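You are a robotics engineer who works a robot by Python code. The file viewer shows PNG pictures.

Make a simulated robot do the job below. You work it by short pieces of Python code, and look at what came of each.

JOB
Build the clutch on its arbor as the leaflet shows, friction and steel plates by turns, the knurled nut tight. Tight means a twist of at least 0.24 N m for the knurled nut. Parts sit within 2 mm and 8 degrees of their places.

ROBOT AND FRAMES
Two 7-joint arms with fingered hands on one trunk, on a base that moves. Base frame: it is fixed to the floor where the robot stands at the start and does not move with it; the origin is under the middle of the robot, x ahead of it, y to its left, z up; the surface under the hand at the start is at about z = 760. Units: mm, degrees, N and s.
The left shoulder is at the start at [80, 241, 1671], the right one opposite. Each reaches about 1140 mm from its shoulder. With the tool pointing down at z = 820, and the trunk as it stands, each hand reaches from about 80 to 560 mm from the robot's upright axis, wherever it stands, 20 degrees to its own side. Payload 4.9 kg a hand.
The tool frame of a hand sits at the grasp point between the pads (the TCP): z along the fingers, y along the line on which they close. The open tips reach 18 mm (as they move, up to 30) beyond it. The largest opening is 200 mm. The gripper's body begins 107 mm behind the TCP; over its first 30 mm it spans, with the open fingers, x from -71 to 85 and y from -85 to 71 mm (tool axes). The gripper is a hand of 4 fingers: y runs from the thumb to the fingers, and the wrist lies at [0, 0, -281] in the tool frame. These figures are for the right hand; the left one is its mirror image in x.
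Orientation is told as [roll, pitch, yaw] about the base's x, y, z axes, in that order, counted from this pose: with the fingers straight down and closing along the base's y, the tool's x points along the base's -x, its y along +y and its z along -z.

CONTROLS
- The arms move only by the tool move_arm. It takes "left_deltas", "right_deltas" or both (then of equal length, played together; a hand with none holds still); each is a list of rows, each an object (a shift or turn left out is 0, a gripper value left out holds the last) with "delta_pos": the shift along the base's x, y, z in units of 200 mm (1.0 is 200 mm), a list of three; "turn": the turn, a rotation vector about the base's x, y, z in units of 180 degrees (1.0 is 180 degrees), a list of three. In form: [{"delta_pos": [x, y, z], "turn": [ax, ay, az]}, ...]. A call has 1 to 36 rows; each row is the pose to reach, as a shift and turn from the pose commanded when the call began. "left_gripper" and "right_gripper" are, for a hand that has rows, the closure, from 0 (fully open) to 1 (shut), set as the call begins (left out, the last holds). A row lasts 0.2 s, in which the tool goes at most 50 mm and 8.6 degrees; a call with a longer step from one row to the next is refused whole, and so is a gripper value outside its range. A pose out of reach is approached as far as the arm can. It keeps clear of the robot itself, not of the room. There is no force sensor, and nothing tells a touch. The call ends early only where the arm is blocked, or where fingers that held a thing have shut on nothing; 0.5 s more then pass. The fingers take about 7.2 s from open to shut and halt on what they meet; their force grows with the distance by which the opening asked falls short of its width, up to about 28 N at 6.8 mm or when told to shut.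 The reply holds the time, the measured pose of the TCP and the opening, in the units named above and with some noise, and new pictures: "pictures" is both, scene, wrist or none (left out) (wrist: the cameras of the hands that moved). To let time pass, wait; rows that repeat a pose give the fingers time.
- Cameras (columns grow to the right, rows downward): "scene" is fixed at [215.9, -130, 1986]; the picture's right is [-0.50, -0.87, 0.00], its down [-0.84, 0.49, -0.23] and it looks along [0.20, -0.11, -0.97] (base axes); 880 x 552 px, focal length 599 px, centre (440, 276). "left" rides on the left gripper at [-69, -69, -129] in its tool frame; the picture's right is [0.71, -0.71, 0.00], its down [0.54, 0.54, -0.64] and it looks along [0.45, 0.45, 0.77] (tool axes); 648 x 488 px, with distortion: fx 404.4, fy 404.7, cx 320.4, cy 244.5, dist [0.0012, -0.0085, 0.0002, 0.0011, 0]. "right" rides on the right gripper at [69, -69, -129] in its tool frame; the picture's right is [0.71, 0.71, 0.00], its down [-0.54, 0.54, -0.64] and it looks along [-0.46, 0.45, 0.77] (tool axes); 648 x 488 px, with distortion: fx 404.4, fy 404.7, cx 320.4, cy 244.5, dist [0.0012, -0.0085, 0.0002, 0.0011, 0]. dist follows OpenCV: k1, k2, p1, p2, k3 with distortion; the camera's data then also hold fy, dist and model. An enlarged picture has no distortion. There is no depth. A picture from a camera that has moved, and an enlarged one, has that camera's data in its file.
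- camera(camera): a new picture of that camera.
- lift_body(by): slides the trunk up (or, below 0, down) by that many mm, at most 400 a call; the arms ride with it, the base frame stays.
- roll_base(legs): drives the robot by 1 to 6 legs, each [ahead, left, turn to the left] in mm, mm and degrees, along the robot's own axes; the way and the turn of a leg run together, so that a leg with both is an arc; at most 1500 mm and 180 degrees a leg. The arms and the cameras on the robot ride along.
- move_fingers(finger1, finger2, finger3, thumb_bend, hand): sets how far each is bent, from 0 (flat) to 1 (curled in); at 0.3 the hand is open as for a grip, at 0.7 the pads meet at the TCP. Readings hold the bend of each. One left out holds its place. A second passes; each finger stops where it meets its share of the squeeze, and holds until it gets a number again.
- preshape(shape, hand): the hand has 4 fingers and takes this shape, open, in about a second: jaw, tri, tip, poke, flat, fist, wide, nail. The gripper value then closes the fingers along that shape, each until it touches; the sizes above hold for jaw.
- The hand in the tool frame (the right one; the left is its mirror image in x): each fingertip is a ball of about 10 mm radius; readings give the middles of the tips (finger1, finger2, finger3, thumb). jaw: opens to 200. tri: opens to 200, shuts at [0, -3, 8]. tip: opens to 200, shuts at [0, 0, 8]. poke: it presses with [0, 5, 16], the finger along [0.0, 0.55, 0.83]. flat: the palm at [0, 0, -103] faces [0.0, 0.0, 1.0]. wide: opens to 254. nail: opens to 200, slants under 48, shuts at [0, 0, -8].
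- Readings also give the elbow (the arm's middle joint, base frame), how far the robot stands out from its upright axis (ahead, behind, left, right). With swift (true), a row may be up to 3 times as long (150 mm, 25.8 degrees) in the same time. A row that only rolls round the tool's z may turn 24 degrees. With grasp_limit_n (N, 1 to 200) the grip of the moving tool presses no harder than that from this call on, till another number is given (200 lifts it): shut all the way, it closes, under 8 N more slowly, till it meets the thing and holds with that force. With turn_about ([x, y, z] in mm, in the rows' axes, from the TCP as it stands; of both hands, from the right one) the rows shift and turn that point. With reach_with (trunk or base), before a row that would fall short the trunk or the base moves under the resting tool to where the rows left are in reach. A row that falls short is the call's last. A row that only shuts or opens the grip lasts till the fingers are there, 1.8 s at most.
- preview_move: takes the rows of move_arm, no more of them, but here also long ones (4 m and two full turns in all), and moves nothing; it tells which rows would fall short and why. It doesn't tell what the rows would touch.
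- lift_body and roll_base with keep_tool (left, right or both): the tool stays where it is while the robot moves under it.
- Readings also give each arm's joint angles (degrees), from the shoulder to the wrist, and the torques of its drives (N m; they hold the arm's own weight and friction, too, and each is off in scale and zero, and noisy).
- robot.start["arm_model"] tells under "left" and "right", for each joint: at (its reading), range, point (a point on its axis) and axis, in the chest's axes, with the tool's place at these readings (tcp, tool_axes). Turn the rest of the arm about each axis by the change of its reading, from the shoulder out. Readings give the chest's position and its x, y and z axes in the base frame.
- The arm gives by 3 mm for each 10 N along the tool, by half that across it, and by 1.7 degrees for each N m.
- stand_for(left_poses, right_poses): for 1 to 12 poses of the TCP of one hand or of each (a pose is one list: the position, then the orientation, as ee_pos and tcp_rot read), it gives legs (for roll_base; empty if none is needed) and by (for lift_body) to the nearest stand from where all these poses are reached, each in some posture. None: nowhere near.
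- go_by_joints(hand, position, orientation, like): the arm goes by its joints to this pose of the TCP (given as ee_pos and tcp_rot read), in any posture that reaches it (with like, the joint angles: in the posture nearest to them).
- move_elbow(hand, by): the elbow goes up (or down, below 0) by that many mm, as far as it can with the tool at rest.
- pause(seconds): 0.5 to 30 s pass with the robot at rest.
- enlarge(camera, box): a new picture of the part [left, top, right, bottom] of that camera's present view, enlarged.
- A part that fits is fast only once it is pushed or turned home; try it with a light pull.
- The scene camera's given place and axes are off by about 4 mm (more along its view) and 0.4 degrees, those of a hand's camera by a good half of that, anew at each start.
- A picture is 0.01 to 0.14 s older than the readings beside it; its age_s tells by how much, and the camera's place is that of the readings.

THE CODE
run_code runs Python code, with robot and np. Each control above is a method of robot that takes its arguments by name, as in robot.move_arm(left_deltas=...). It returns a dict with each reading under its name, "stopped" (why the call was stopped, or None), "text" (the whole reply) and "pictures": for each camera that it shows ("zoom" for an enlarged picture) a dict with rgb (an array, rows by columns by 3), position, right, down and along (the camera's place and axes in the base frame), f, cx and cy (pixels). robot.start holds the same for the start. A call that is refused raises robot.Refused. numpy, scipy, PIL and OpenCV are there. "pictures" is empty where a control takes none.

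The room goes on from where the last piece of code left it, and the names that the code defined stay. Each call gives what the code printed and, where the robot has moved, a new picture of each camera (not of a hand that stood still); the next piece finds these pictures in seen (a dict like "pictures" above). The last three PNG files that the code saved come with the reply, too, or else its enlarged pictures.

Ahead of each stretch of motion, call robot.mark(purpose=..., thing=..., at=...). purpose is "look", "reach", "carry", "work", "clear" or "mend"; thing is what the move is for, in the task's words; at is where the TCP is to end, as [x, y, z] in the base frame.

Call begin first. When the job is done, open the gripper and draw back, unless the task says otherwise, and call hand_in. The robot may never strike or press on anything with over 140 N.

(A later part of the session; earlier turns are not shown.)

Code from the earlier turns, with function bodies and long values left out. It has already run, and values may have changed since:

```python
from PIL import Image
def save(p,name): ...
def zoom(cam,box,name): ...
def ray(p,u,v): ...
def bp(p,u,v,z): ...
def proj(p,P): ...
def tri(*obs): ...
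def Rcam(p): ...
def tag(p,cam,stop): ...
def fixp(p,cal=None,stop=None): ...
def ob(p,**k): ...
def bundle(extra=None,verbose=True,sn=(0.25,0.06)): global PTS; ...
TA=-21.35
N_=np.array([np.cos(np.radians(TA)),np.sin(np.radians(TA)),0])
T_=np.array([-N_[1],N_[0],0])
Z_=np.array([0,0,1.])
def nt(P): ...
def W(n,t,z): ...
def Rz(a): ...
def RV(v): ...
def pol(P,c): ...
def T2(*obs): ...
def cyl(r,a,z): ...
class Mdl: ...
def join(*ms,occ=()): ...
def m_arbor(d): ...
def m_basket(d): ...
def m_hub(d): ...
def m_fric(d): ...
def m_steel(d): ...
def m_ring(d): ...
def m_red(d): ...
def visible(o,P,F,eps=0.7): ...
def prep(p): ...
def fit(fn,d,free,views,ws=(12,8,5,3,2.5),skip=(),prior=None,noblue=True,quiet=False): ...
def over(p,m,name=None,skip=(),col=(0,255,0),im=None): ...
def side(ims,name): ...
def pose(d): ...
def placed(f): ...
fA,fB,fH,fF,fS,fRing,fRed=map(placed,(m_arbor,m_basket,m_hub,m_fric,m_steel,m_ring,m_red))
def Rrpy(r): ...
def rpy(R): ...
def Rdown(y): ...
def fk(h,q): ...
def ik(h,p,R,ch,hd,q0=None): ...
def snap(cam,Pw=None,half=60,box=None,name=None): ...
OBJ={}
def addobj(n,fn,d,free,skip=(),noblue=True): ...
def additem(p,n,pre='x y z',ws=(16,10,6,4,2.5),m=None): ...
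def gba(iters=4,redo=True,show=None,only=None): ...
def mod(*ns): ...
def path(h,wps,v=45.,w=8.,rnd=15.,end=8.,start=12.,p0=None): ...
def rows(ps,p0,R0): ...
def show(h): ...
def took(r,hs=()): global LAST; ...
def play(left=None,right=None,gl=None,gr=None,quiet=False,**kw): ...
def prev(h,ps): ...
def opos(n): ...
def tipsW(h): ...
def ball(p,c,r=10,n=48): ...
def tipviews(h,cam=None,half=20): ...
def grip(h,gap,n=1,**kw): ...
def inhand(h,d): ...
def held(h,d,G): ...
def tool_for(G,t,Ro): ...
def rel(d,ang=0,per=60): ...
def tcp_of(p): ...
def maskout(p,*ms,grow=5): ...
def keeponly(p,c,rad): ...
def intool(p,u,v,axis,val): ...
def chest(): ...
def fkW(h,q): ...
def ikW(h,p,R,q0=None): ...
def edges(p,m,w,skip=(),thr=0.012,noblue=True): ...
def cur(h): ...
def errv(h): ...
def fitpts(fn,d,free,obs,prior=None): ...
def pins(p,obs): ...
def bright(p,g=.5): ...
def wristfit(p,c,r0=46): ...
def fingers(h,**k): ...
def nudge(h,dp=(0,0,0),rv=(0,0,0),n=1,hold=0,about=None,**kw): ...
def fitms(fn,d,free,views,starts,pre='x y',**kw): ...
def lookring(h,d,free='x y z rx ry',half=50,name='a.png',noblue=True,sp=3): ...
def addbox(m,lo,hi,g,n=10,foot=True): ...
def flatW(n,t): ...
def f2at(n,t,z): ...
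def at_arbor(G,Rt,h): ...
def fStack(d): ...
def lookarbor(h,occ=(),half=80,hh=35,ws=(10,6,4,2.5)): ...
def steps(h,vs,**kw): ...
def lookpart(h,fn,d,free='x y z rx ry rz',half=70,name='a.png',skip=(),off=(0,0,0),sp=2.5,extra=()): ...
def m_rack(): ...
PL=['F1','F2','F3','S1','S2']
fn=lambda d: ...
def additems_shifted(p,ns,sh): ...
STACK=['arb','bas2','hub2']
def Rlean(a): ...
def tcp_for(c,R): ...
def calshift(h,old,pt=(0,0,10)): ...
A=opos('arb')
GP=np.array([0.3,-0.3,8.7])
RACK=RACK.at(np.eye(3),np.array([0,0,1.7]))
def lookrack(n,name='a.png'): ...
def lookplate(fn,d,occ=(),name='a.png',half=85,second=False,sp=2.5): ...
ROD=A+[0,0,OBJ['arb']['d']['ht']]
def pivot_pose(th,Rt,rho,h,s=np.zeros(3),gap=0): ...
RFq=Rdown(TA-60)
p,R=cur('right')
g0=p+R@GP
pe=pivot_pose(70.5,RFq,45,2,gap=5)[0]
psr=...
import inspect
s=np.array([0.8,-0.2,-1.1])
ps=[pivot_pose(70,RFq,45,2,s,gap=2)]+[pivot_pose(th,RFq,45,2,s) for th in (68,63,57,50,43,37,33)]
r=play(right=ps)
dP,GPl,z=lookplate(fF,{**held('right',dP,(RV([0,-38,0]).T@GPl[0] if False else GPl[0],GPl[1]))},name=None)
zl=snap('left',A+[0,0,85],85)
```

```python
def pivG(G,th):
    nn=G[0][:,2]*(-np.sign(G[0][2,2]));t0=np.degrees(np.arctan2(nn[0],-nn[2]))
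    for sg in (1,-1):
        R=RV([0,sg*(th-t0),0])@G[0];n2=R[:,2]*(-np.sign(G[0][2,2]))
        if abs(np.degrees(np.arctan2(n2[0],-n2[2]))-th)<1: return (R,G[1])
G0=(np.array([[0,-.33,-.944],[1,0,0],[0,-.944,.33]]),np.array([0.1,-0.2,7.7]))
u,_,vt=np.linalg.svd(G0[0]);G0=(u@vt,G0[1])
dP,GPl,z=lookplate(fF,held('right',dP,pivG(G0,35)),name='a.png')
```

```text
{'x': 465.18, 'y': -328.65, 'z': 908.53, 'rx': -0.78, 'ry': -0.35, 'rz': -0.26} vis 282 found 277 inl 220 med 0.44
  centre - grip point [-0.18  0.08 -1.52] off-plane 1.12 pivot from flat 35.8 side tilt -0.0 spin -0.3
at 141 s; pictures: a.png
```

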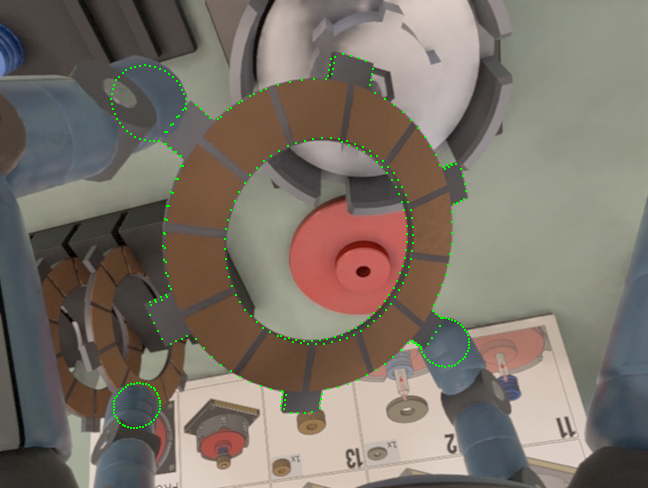

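```python
ps=[pivot_pose(th,RFq,45,2,s+[0,0,-1.0]) for th in (29,23,17,11,6,3)]
r=play(right=ps)
dP,GPl,z=lookplate(fF,held('right',dP,pivG(GPl,4)),name='a.png')
zl=snap('left',A+[0,0,85],85)
```

```text
TEXT ["right joints allow a turn about the tool's z of: [200.0, -220.0]"]
right t 142.3 pos [466.5, -337.7, 890.2] rot [-0.1, 0.2, -81.3] gap 119.4 bend [0.22, 0.46, 0.22, 0.46] 
   tips [[122.5, -0.2, 3.3], [-0.1, 70.6, 8.0], [-122.0, 0.5, 3.1], [-0.4, -70.0, 6.9]] 
   q [62.8, 50.2, -107.6, 111.1, 47.1, -90.8, 15.6] tau [-0.6, 25.22, 9.72, 12.68, -0.33, 0.25, -0.03] elbow [ 246. -421. 1192.] chest [108.4, 103.0, 1491.4]
   rows 6 miss [-1.22 -0.32 -1.8 ] [0.12 0.16 0.06]
{'x': 465.08, 'y': -338.31, 'z': 883.02, 'rx': 2.75, 'ry': 0.48, 'rz': -0.08} vis 288 found 283 inl 231 med 0.42
  centre - grip point [-0.42 -0.04 -1.56] off-plane 1.55 pivot from flat 1.2 side tilt 0.0 spin -0.4
at 142 s; pictures: scene, right, a.png
```

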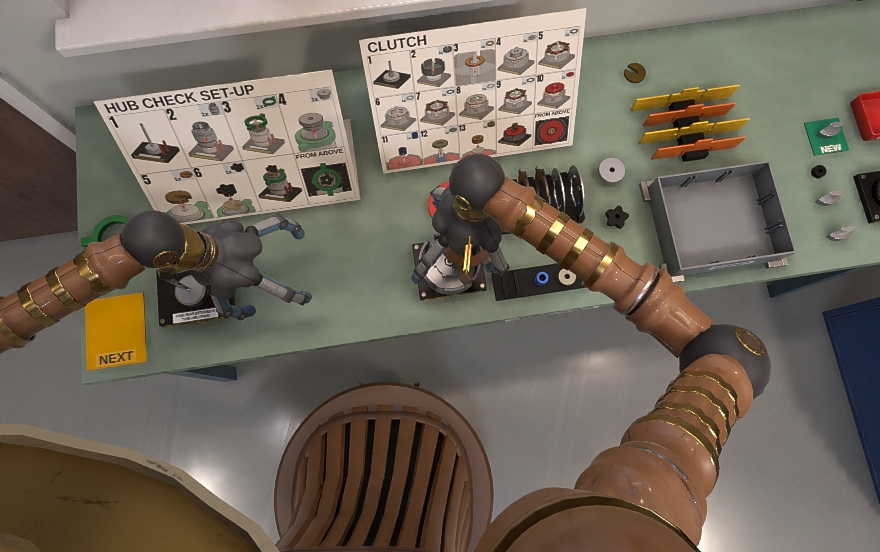

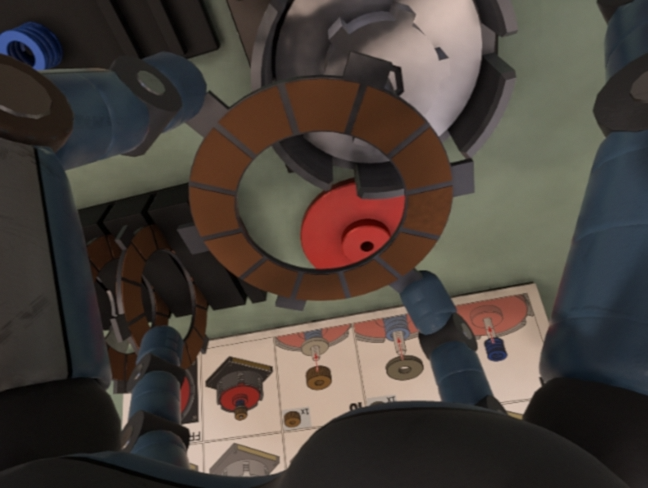

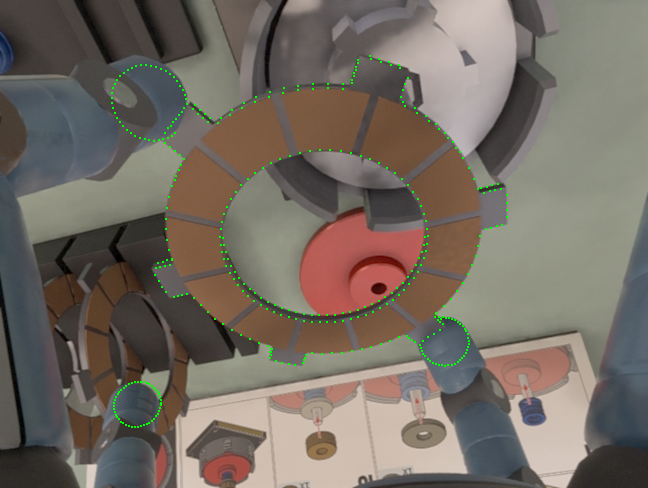

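```python
def plate_tool(G,Rt,ang):
    """tool orientation near Rt so that the held plate is level and turned to AA+ang (mod 60)"""
    Ro=Rt@G[0];yaw=np.degrees(np.arctan2(Ro[1,0],Ro[0,0]));e=(yaw-OBJ['arb']['d']['a']-ang+30)%60-30
    nz=Ro[:,2]*np.sign(Ro[2,2]);ax=np.cross(nz,Z_)
    return Rz(-e)@RV(np.degrees(ax))@Rt
Rt=plate_tool(GPl,RFq,30);print(rpy(Rt))
p0=cur('right')[0];pa=at_arbor(GPl,Rt,47)
robot.mark(purpose='carry',thing='friction plate',at=[float(x) for x in at_arbor(GPl,Rt,15)])
ps=path('right',[(p0+[0,0,5],Rt,6),(p0+(pa-p0)*[.6,.6,0]+[0,0,5],Rt),(pa+[0,0,30],Rt),(pa,Rt)],v=22,rnd=6,start=5)
print(np.array([p for p,_ in ps]))
r=play(right=ps)
dP,GPl,z=lookplate(fF,held('right',dP,GPl),name=None)
s,za,Ma=lookarbor('right',occ=[fF(dP)]);print('s',s)
rel({**dP,'x':dP['x']-s[0],'y':dP['y']-s[1],'z':dP['z']-s[2]},30)
over(za,join(Ma,fF(dP)),'a.png',im=bright(za,.6))
zl=snap('left',A+[0,0,35],85)
```

```text
[  0.03   1.2  -80.96]
[[ 464.96 -334.9   894.92]
 [ 462.67 -318.46  895.11]
 [ 460.63 -303.79  882.98]
 [ 459.68 -297.    865.6 ]
 [ 459.68 -297.    851.71]
 [ 459.68 -297.    844.42]]
TEXT ["right joints allow a turn about the tool's z of: [200.0, -220.0]"]
right t 143.7 pos [461.2, -297.1, 845.3] rot [-0.1, 1.2, -81.0] gap 119.4 bend [0.22, 0.46, 0.22, 0.46] 
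   tips [[122.5, -0.2, 3.3], [-0.1, 70.6, 8.0], [-122.0, 0.5, 3.1], [-0.4, -70.0, 6.9]] 
   q [62.2, 46.4, -111.8, 108.9, 43.2, -87.9, 17.2] tau [0.26, 23.43, 8.67, 14.33, -0.29, 0.32, 0.04] elbow [ 239. -400. 1168.] chest [108.6, 103.1, 1491.4]
   rows 6 miss [1.64 0.8  1.61] [-0.19  0.04  0.08]
{'x': 460.94, 'y': -296.22, 'z': 838.73, 'rx': -10.94, 'ry': -1.89, 'rz': 0.2} vis 287 found 274 inl 204 med 0.45
  centre - grip point [-0.4  -0.08 -1.4 ] off-plane 1.28 pivot from flat 12.3 side tilt -0.1 spin -0.2
{'x': -0.84, 'y': 0.3, 'z': -1.55} vis 312 found 297 inl 261 med 0.44
s [-0.84  0.3  -1.55]
  to arbor: offset [ 2.44  0.5  50.  ] tilt [  1.86 -11.05] turn 0.29
at 144 s; pictures: scene, right, a.png
```

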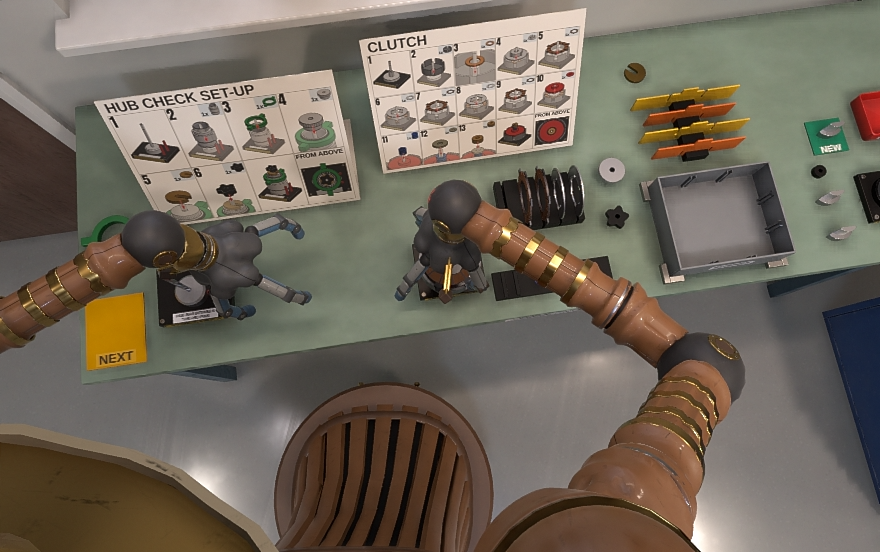

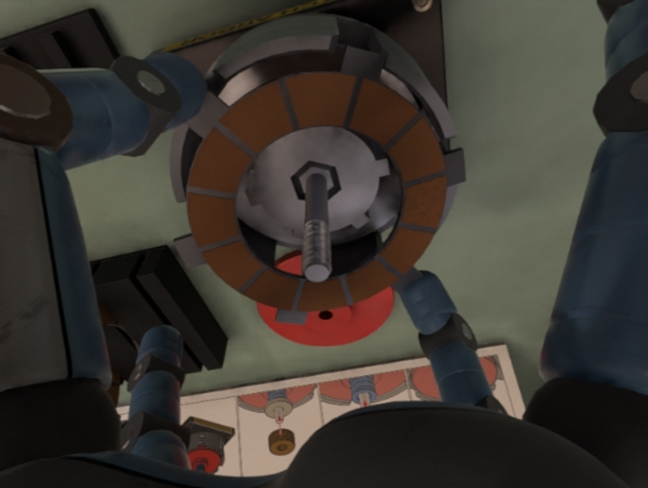

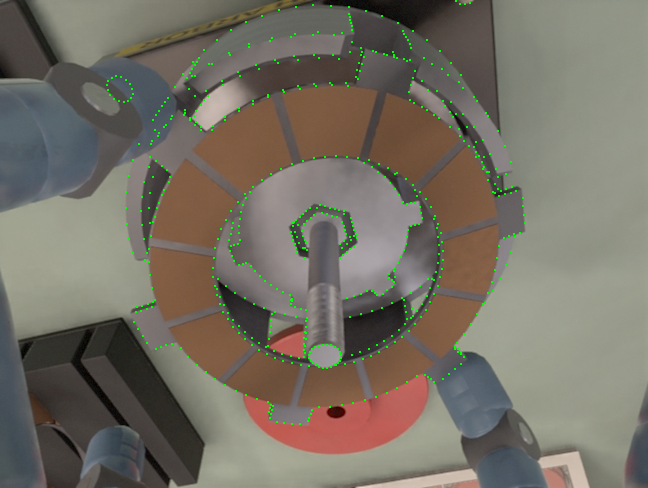

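```python
steps('right',[[-2.3,-.4,-1],[-2.3,-.4,-6],[-2.3,-.4,-12],[-2.3,-.4,-18]])
def chkplate(fn,ang,name='a.png'):
    global dP,GPl,s,za
    dP,GPl,z=lookplate(fn,held('right',dP,GPl),name=None,occ=[mod(*STACK)])
    s,za,Ma=lookarbor('right',occ=[fn(dP)])
    dd={**dP,'x':dP['x']-s[0],'y':dP['y']-s[1],'z':dP['z']-s[2]};rel(dd,ang)
    over(za,join(Ma,fn(dP)),name,im=bright(za,.6));return pose(dd)[1]-A
e=chkplate(fF,30)
```

```text
TEXT ["right joints allow a turn about the tool's z of: [190.0, -220.0]"]
right t 144.8 pos [457.7, -297.1, 827.7] rot [0.0, 1.2, -81.0] gap 119.4 bend [0.22, 0.46, 0.22, 0.46] 
   tips [[122.5, -0.2, 3.3], [-0.1, 70.6, 8.0], [-122.0, 0.5, 3.1], [-0.6, -68.3, 7.1]] 
   q [63.0, 45.7, -113.3, 107.3, 42.1, -86.0, 16.5] tau [0.61, 22.49, 8.02, 14.16, -0.2, -0.03, 0.01] elbow [ 232. -397. 1168.] chest [108.6, 103.2, 1491.4]
{'x': 457.27, 'y': -296.67, 'z': 821.46, 'rx': -2.06, 'ry': -0.51, 'rz': -0.02} vis 217 found 194 inl 146 med 0.44
  centre - grip point [-0.53 -0.1  -1.69] off-plane 1.50 pivot from flat 14.4 side tilt -0.3 spin -0.3
{'x': -0.83, 'y': -0.03, 'z': -0.94} vis 401 found 377 inl 329 med 0.42
  to arbor: offset [-1.25  0.37 32.12] tilt [  2.38 -12.93] turn 0.16
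at 145 s; pictures: scene, right, a.png
```

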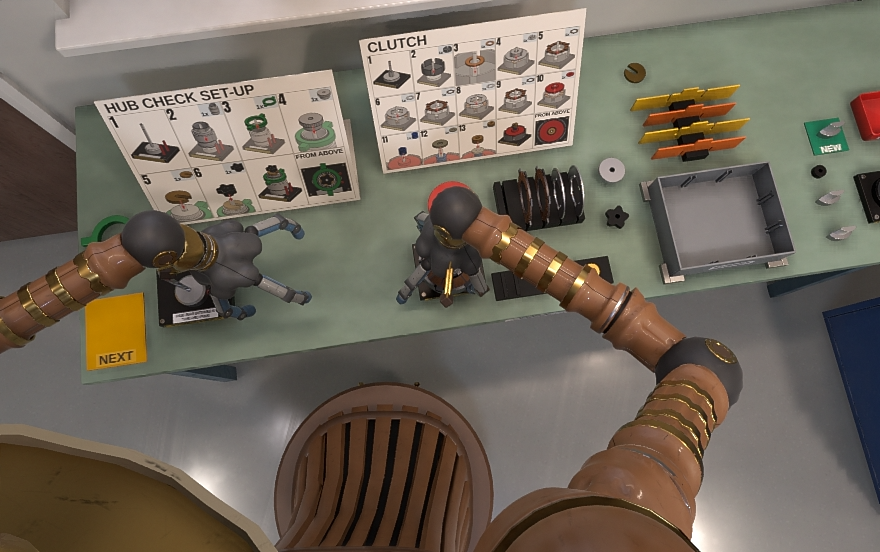

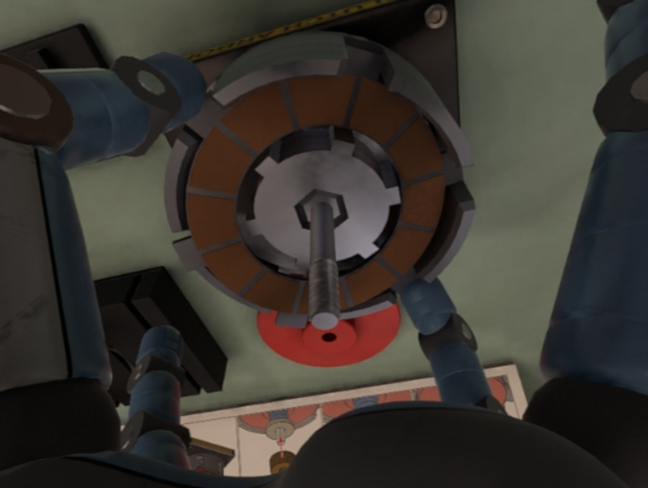

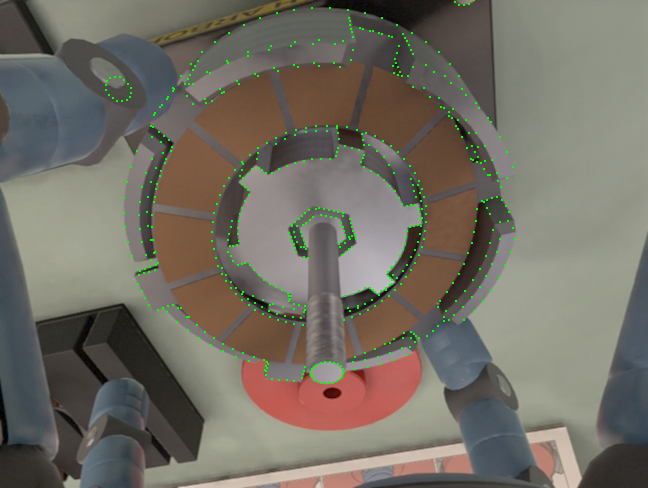

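```python
steps('right',[[.8,-.3,-3],[.8,-.3,-7],[.8,-.3,-11],[.8,-.3,-14.5]])
GPl=pivG(GPl,4)
e=chkplate(fF,30)
```

```text
TEXT ["right joints allow a turn about the tool's z of: [190.0, -220.0]"]
right t 146.1 pos [459.0, -297.2, 812.0] rot [-0.1, 1.2, -81.0] gap 119.4 bend [0.22, 0.46, 0.22, 0.46] 
   tips [[122.5, -0.2, 3.3], [-0.1, 70.6, 8.0], [-122.0, 0.5, 3.1], [0.0, -70.8, 8.3]] 
   q [62.3, 45.5, -114.1, 105.3, 41.8, -84.1, 16.4] tau [-0.07, 22.15, 8.32, 13.55, -0.33, 0.33, -0.04] elbow [ 235. -390. 1165.] chest [108.4, 103.2, 1490.9]
{'x': 459.08, 'y': -297.56, 'z': 805.91, 'rx': 1.95, 'ry': 0.54, 'rz': -0.09} vis 153 found 147 inl 118 med 0.36
  centre - grip point [-0.54 -0.03 -1.63] off-plane 1.61 pivot from flat 2.0 side tilt -0.1 spin -0.4
{'x': -0.41, 'y': -0.73, 'z': -0.52} vis 406 found 386 inl 347 med 0.38
  to arbor: offset [ 0.14  0.18 16.15] tilt [ 0.15 -0.82] turn 0.06
at 146 s; pictures: scene, right, a.png
```

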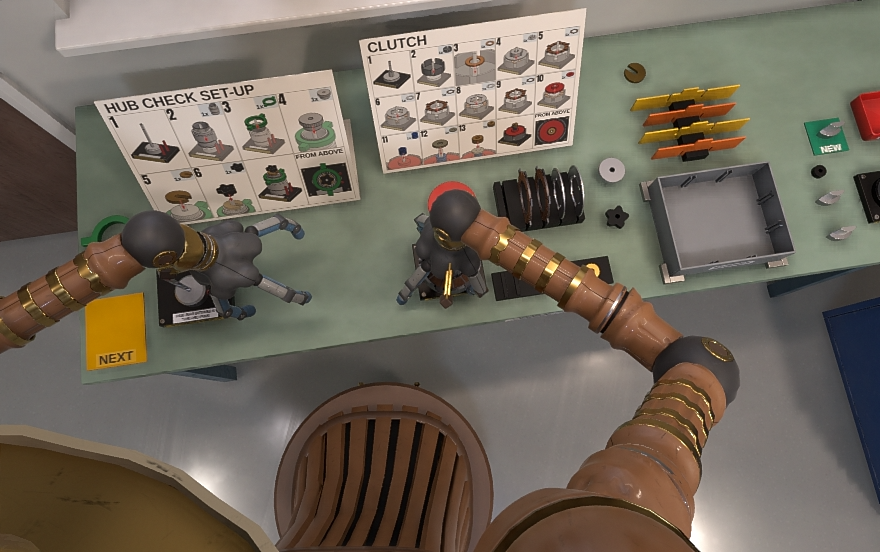

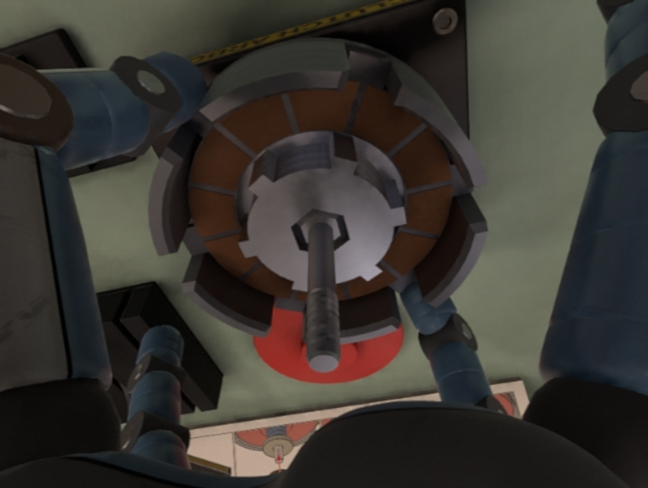

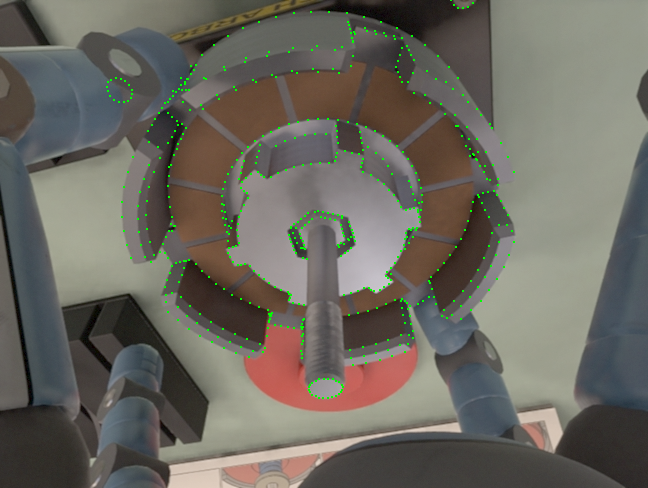

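```python
print(PL,OBJ['S1']['d'],OBJ['S2']['d'])
zs=snap('scene',opos('S1')+T_*15,80);over(zs,join(mod(*PL),occ=[RACK]),'a.png',im=bright(zs,.6))
zl=snap('left',opos('S1'),80);over(zl,join(mod(*PL),occ=[RACK]),'b.png',im=bright(zl,.6))
```

```text
['F2', 'F3', 'S1', 'S2'] {'x': 472.0351246820379, 'y': -566.5945307158325, 'z': 817.3683214040026, 'R0': array([[ 0.93,  0.  , -0.36],
       [-0.36,  0.  , -0.93],
       [ 0.  ,  1.  , -0.  ]]), 'rx': 0, 'ry': 0, 'rz': 0, 'a': 30, 'ro': 53.02026694950253, 'ri': 28.77195639774609, 'rt': 33.44842782883437, 'w': 4.029682658679723, 'w2': 5.65831359128954, 'h': 1.4190886501963798} {'x': 458.8877243487723, 'y': -600.1789799184647, 'z': 817.356467035978, 'R0': array([[ 0.93,  0.  , -0.36],
       [-0.36,  0.  , -0.93],
       [ 0.  ,  1.  , -0.  ]]), 'rx': 0, 'ry': 0, 'rz': 0, 'a': 30, 'ro': 53.04007886868454, 'ri': 28.785721229327674, 'rt': 33.18569466200831, 'w': 4.745586700825235, 'w2': 6.073991570393332, 'h': 1.408324752056387}
at 146 s; pictures: a.png, b.png
```

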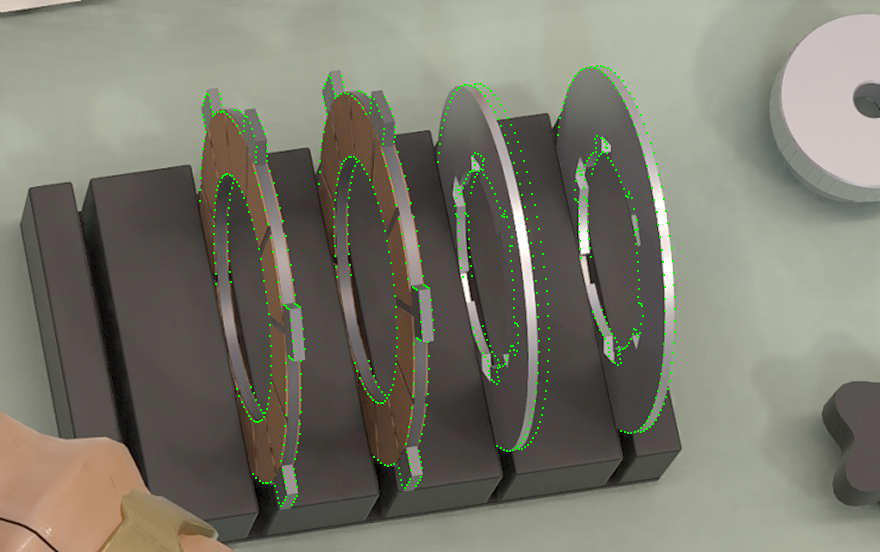

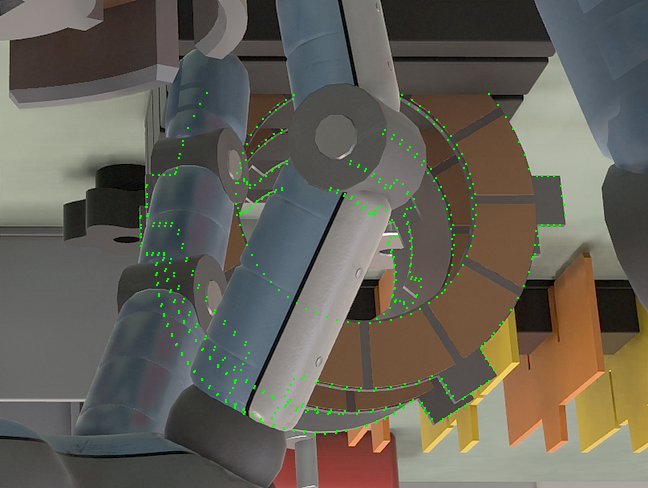

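```python
def refit_lean(n,views,name='a.png'):
    o=OBJ[n];d0=dict(o['d']);c=opos(n);R0=pose({**d0,'a':0})[0]
    def mk(q):
        R=RV(-N_*q['l']);b=c-Z_*53;cc=b+R@(c-b)+T_*q['t']+N_*q['n']
        return {**d0,'x':cc[0],'y':cc[1],'z':cc[2],'R0':R@R0,'rx':0,'ry':0,'rz':0,'a':q['a']}
    for z in views: z['_occ']=[RACK]+([mod(*[k for k in PL if k!=n])] if len(PL)>1 else [])
    q=fitms(lambda q:o['fn'](mk(q)),dict(l=0,t=0,n=0,a=d0['a']),'l t n a',views,[{'l':0},{'l':2},{'l':-2}]);print(q)
    o['d']=mk(q)
    if name: over(views[0],join(mod(*PL),occ=[RACK]),name,im=bright(views[0],.6))
    return q
q=refit_lean('S1',[zs]);print(nt(opos('S1')))
OBJ['f1']={'fn':fF,'d':{**dP,'x':A[0],'y':A[1],'z':A[2]+15.5,'R0':np.eye(3),'rx':0,'ry':0,'rz':0,'a':OBJ['arb']['d']['a']+30}}
RS1=Rlean(2);pS=tcp_for(opos('S1'),RS1);p0,R0_=cur('right')
ps=path('right',[(p0+[0,0,40],R0_),(np.r_[p0[:2],905],R0_),(np.r_[pS[:2],908],RS1),(pS+[0,0,30],RS1)],v=40,rnd=15)
print(np.array([p for p,_ in ps]));prev('right',ps)
```

```text
Traceback (most recent call last):
  File "code98", line 11, in <module>
    q=refit_lean('S1',[zs]);print(nt(opos('S1')))
  File "code98", line 7, in refit_lean
    q=fitms(lambda q:o['fn'](mk(q)),dict(l=0,t=0,n=0,a=d0['a']),'l t n a',views,[{'l':0},{'l':2},{'l':-2}]);print(q)
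  File "code53", line 11, in fitms
    return fit(fn,best,free,views,**{**kw,'ws':(2.5,)})
  File "code13", line 116, in fit
    d=dict(d);free=free.split() if isinstance(free,str) else free;Q=[fixp(p) for p in views];d0=dict(d)
TypeError: 'NoneType' object is not iterable
at 146 s; pictures: none, as the robot has not moved
```

```python
def refit_lean(n,views,name='a.png'):
    o=OBJ[n];d0=dict(o['d']);c=opos(n);R0=pose({**d0,'a':0})[0]
    def mk(q):
        R=RV(-N_*q['l']);b=c-Z_*53;cc=b+R@(c-b)+T_*q['t']+N_*q['n']
        return {**d0,'x':cc[0],'y':cc[1],'z':cc[2],'R0':R@R0,'rx':0,'ry':0,'rz':0,'a':q['a']}
    for z in views: z['_occ']=[RACK]+([mod(*[k for k in PL if k!=n])] if len(PL)>1 else [])
    q=fitms(lambda q:o['fn'](mk(q)),dict(l=0,t=0,n=0,a=d0['a']),'l t n a',views,[{'l':0},{'l':2},{'l':-2}],pre=None);print(q)
    o['d']=mk(q)
    if name: over(views[0],join(mod(*PL),occ=[RACK]),name,im=bright(views[0],.6))
    return q
q=refit_lean('S1',[zs]);print(nt(opos('S1')))
OBJ['f1']={'fn':fF,'d':{**dP,'x':A[0],'y':A[1],'z':A[2]+15.5,'R0':np.eye(3),'rx':0,'ry':0,'rz':0,'a':OBJ['arb']['d']['a']+30}}
RS1=Rlean(2);pS=tcp_for(opos('S1'),RS1);p0,R0_=cur('right')
ps=path('right',[(p0+[0,0,40],R0_),(np.r_[p0[:2],905],R0_),(np.r_[pS[:2],908],RS1),(pS+[0,0,30],RS1)],v=40,rnd=15)
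print(np.array([p for p,_ in ps]));prev('right',ps)
```

```text
{'l': 2.25, 't': -0.51, 'n': 0.03, 'a': 40.12} vis 229 found 223 inl 218 med 0.22
{'l': 2.246006377628501, 't': -0.5146902292248409, 'n': 0.03368422114968868, 'a': 40.11608803671381, '_in': 218}
[ 645.95 -354.3   817.33]
[[ 459.39 -297.41  825.42]
 [ 459.39 -297.41  848.43]
 [ 459.39 -297.41  881.94]
 [ 460.36 -316.51  905.2 ]
 [ 462.25 -354.02  905.63]
 [ 464.15 -391.53  906.05]
 [ 466.04 -429.04  906.47]
 [ 467.93 -466.55  906.89]
 [ 469.83 -504.06  907.31]
 [ 471.62 -539.63  907.71]
 [ 472.88 -564.6   900.06]
 [ 472.92 -565.26  878.35]
 [ 472.92 -565.26  863.67]
 [ 472.92 -565.26  856.03]]
preview 14 every row is in reach
right fingertips at the last pose, as now bent (base frame): [[517.0, -452.0, 847.0], [538.0, -591.0, 848.0], [428.0, -679.0, 857.0], [407.0, -540.0, 848.0]]
at 146 s; pictures: scene, a.png
```

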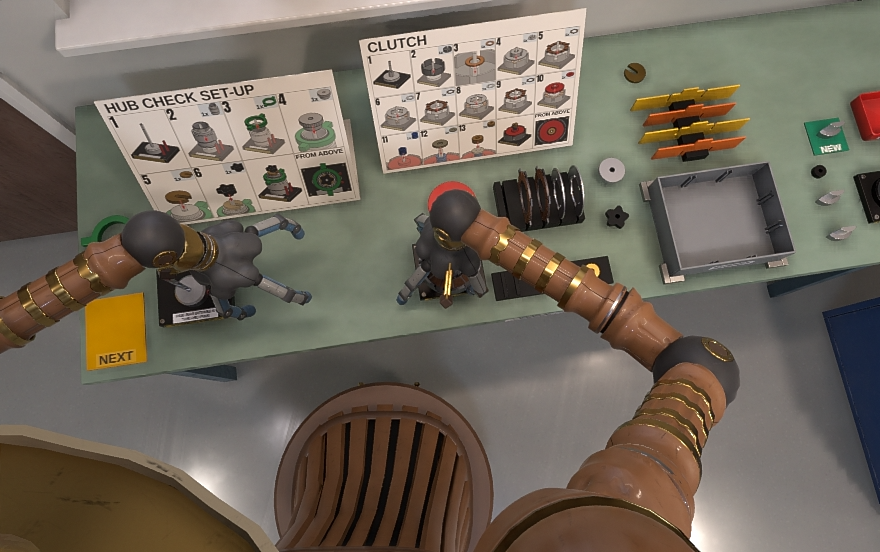

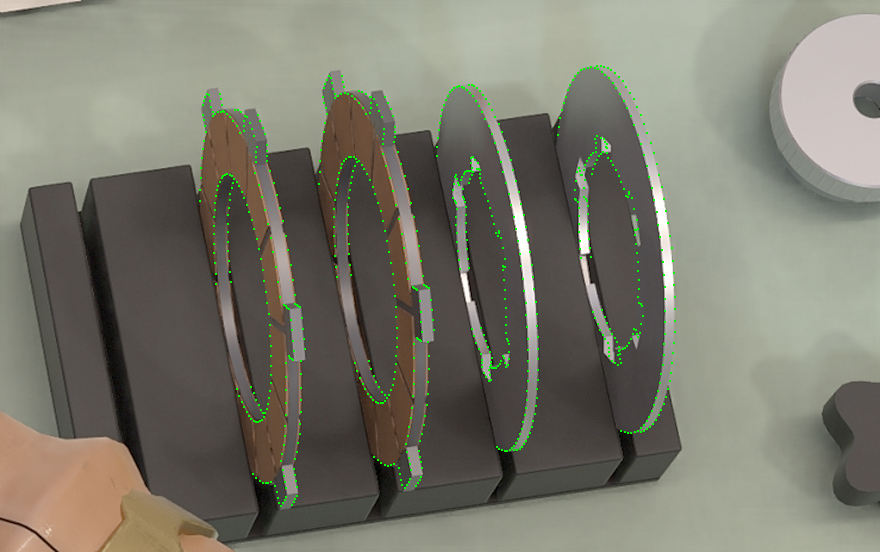

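```python
OBJ['S1']['d']['a']=30
RS1=Rlean(0);pS=tcp_for(opos('S1'),RS1);p0,R0_=cur('right')
robot.mark(purpose='clear',thing='friction plate',at=[float(p0[0]),float(p0[1]),912.])
grip('right',136,n=2)
p0,R0_=cur('right')
robot.mark(purpose='reach',thing='steel plate',at=[float(x) for x in pS])
ps=path('right',[(p0+[0,0,40],R0_),(np.r_[p0[:2],914],R0_),(np.r_[pS[:2],914],RS1),(pS+[0,0,28],RS1)],v=42,rnd=15)
r=play(right=ps)
dS,e=lookrack('S1')
zl=snap('left',opos('S1')+[0,0,40],120)
zs=snap('scene',A+[0,0,20],70)
```

```text
TEXT ["right joints allow a turn about the tool's z of: [190.0, -220.0]"]
right t 147.8 pos [459.0, -297.2, 812.1] rot [-0.1, 1.2, -81.0] gap 137.0 bend [0.0, 0.43, 0.0, 0.43] 
   tips [[145.8, 0.1, -14.6], [0.3, 78.6, 7.7], [-143.2, -0.3, -10.5], [0.1, -77.9, 7.7]] 
   q [62.3, 45.5, -114.1, 105.3, 41.8, -84.2, 16.4] tau [0.0, 22.33, 8.52, 13.53, -0.2, 0.21, 0.02] elbow [ 233. -394. 1165.] chest [108.5, 103.2, 1490.9]
TEXT ["right joints allow a turn about the tool's z of: [180.0, -200.0]"]
right t 151.1 pos [472.4, -567.3, 854.1] rot [0.1, -0.1, -111.1] gap 137.1 bend [0.0, 0.43, 0.0, 0.43] 
   tips [[145.9, -0.3, -12.8], [0.3, 78.6, 7.7], [-146.0, 0.3, -13.5], [0.1, -77.9, 7.7]] 
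   q [64.4, 51.1, -94.2, 85.2, 51.2, -83.5, 15.5] tau [0.55, 35.42, 9.86, 11.57, -0.39, 0.25, 0.06] elbow [ 240. -434. 1206.] chest [107.0, 101.7, 1490.4]
   rows 14 miss [-1.58 -0.09  0.48] [-0.08 -0.12  0.23]
{'x': 470.95, 'y': -564.33, 'z': 817.78} vis 219 found 185 inl 158 med 0.40
  plate minus grip point (n,t,z) [ -0.45   0.82 -28.03] frame shift [-1.68  0.82  0.45]
at 151 s; pictures: scene, right, a.png
```

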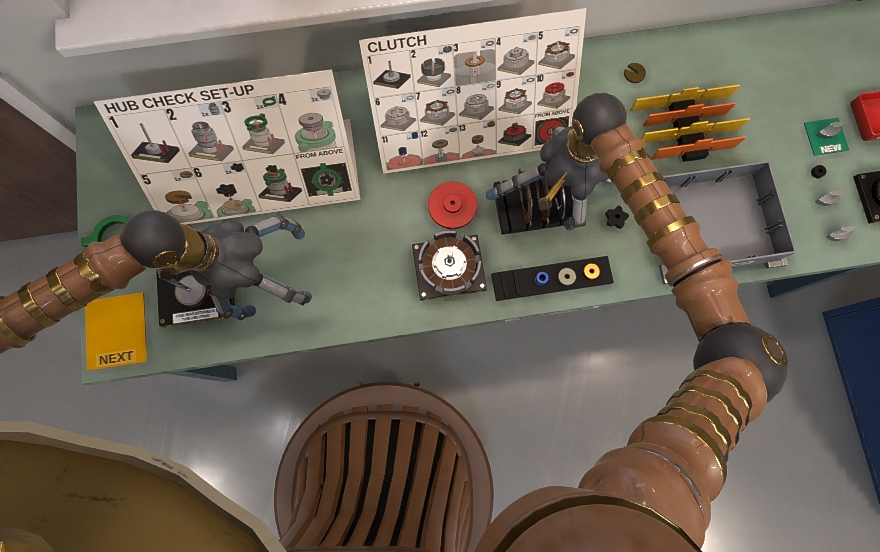

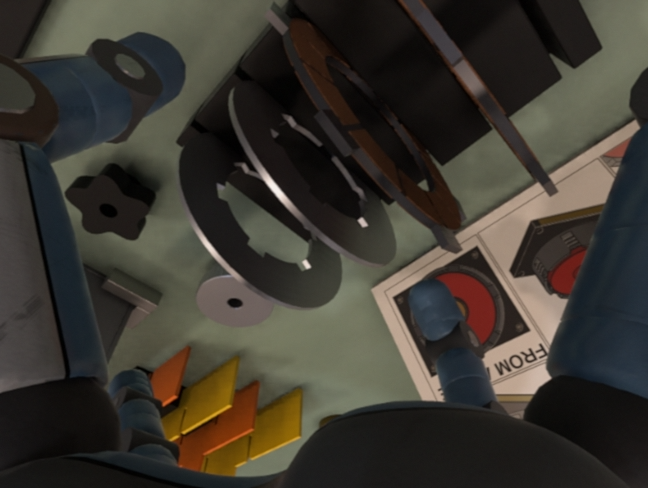

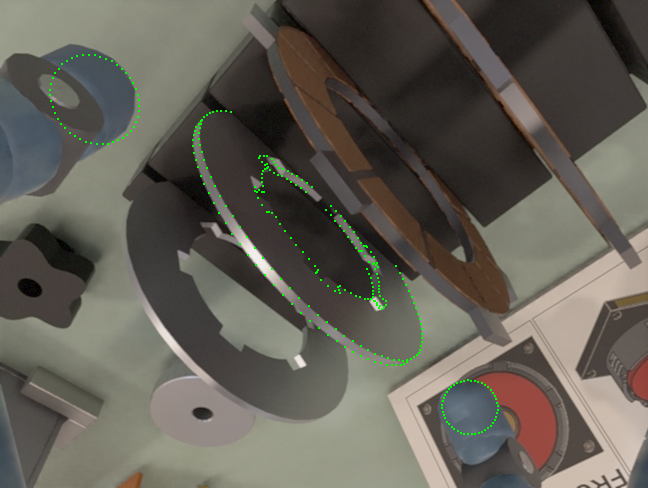

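```python
zl=snap('left',opos('F2')+[0,0,75],100)
p,R=cur('right')
from PIL import ImageDraw
def marks(z,Ps,name,g=.7):
    im=bright(z,g);im=Image.fromarray(np.asarray(im)) if not hasattr(im,'width') else im.copy();dr=ImageDraw.Draw(im)
    for (u,v) in proj(fixp(z),np.array(Ps)): dr.ellipse([u-2,v-2,u+2,v+2],fill=(0,255,0))
    im.save(name)
Ps=[p+R@np.array(v) for v in ([146,0,-13],[55,0,-100],[0,78.6,7.7],[0,-78,7.7],[0,55,-100],[0,-55,-100])]
marks(zl,Ps,'a.png');zs=snap('scene',opos('F2')+[0,0,75],100);marks(zs,Ps,'b.png')
```

```text
at 151 s; pictures: a.png, b.png
```

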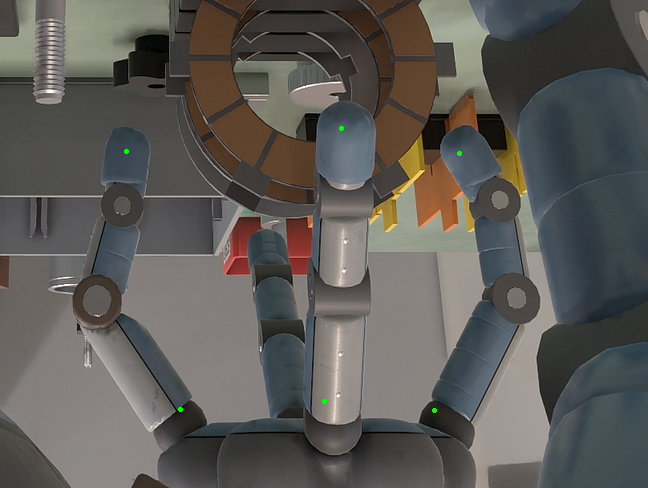

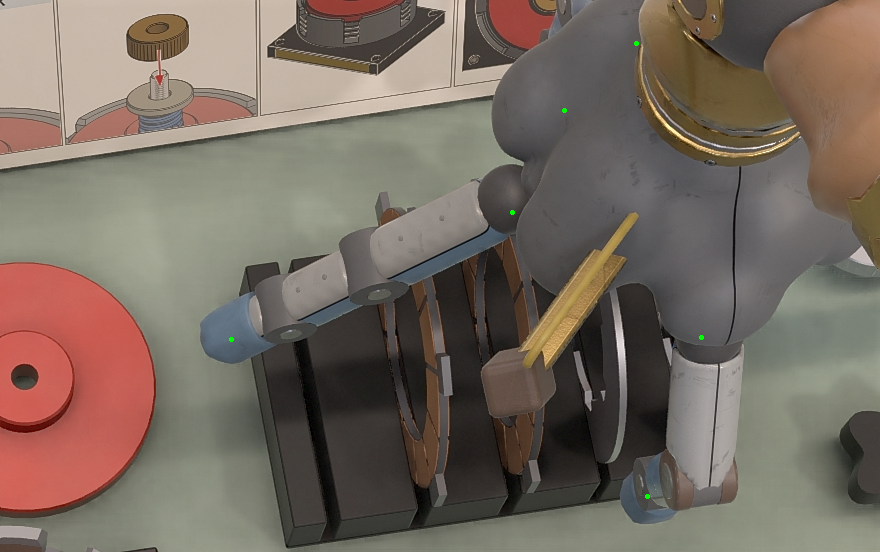

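```python
e2=e+[0,0,0.5]
steps('right',[e2*[1,1,.25],e2*[1,1,.6],e2*[1,1,.87],e2],right_gripper=1-115/200,grasp_limit_n=8)
dS,e=lookrack('S1')
```

```text
TEXT ["right joints allow a turn about the tool's z of: [180.0, -200.0]"]
right t 152.4 pos [472.1, -565.0, 826.1] rot [0.0, 0.0, -111.6] gap 114.7 bend [0.0, 0.47, 0.0, 0.47] 
   tips [[143.8, -0.2, -12.5], [0.1, 67.1, 8.0], [-141.6, -0.4, -10.3], [0.2, -67.9, 7.6]] 
   q [63.6, 49.4, -94.5, 81.9, 49.9, -81.2, 14.7] tau [-0.32, 33.92, 9.75, 11.0, -0.18, 0.12, 0.05] elbow [ 241. -422. 1195.] chest [107.0, 101.7, 1490.3]
{'x': 472.74, 'y': -565.59, 'z': 817.25} vis 135 found 124 inl 98 med 0.54
  plate minus grip point (n,t,z) [ 0.12 -0.25 -0.05] frame shift [ 0.11 -0.43 -0.07]
at 152 s; pictures: scene, right, a.png
```

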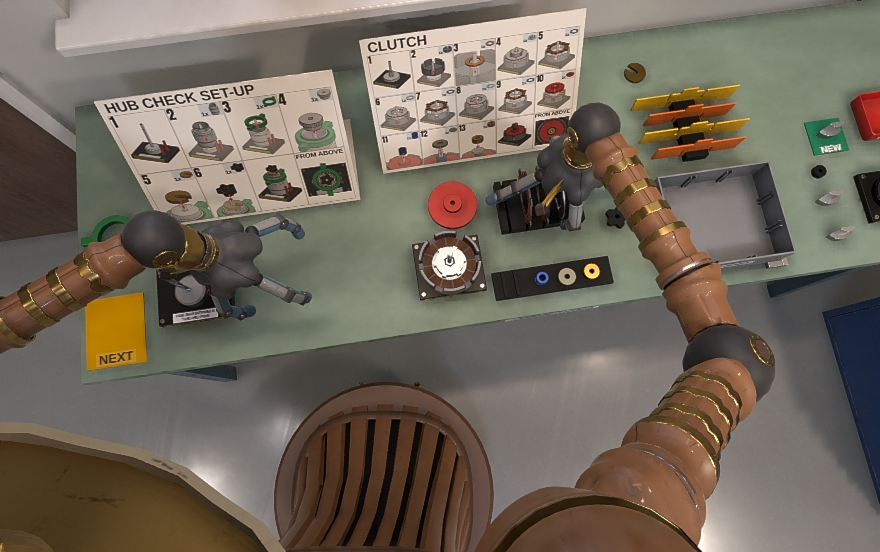

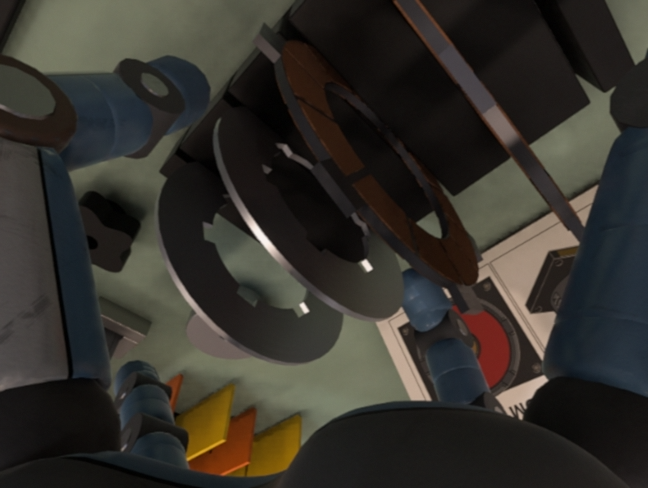

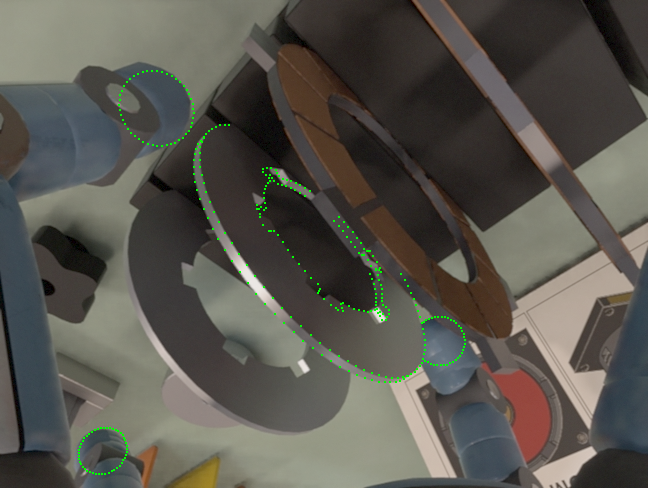

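```python
grip('right',92,n=5,grasp_limit_n=8)
dS,e=lookrack('S1')
```

```text
TEXT ["right joints allow a turn about the tool's z of: [180.0, -200.0]"]
right t 154.1 pos [472.1, -564.9, 826.4] rot [0.0, -0.1, -111.6] gap 101.1 bend [0.25, 0.5, 0.25, 0.5] 
   tips [[117.1, -0.5, 6.1], [-0.2, 60.3, 7.9], [-118.2, 0.0, 5.4], [0.2, -59.9, 7.9]] 
   q [63.6, 49.5, -94.5, 81.9, 49.9, -81.3, 14.7] tau [0.02, 34.01, 9.53, 11.21, -0.39, 0.31, 0.0] elbow [ 241. -422. 1195.] chest [107.0, 101.9, 1490.3]
{'x': 472.41, 'y': -565.69, 'z': 816.93} vis 132 found 113 inl 92 med 0.36
  plate minus grip point (n,t,z) [-0.14 -0.48 -0.63] frame shift [-0.23 -0.54 -0.4 ]
at 154 s; pictures: scene, right, a.png
```

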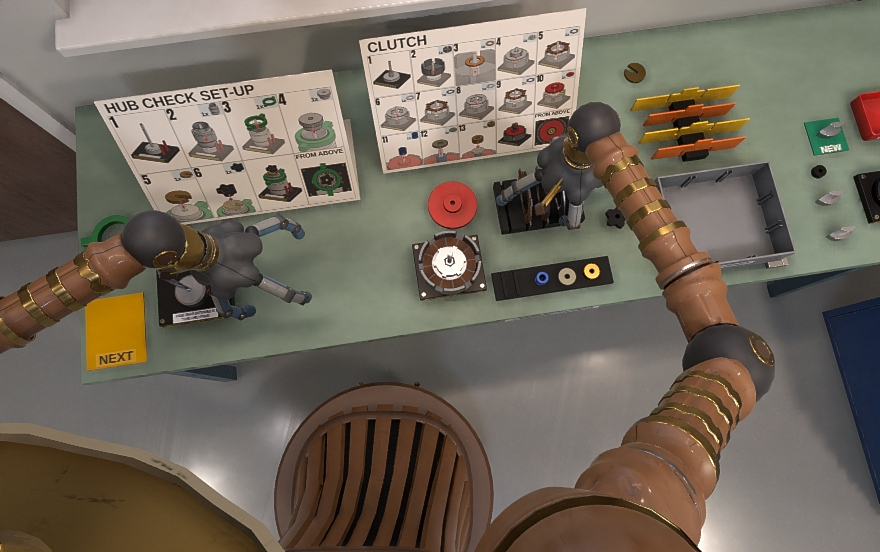

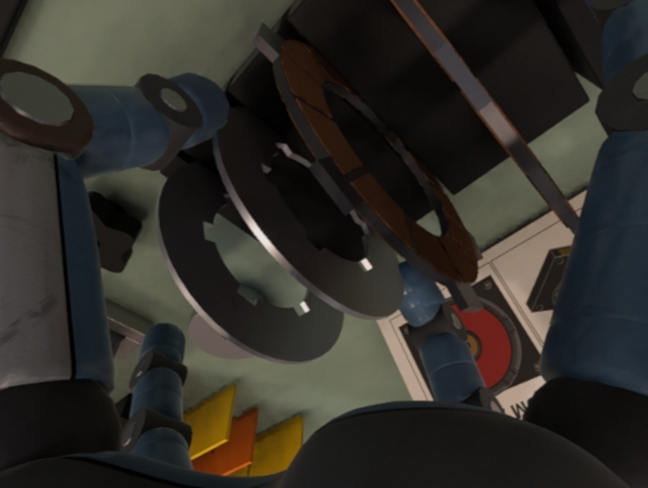

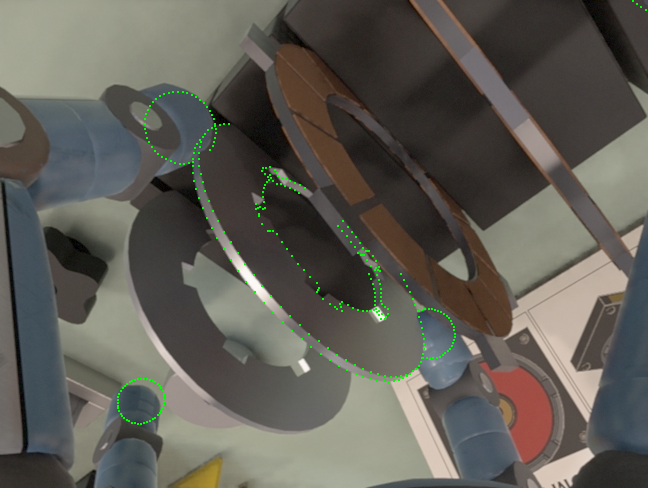

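```python
z1=snap('right',opos('S2'),36);bright(z1,.5).save('a.png')
z2=snap('right',opos('S1'),36);bright(z2,.5).save('b.png')
z3=snap('left',opos('S1'),40);bright(z3,.6).save('c.png')
```

```text
at 154 s; pictures: a.png, b.png, c.png
```

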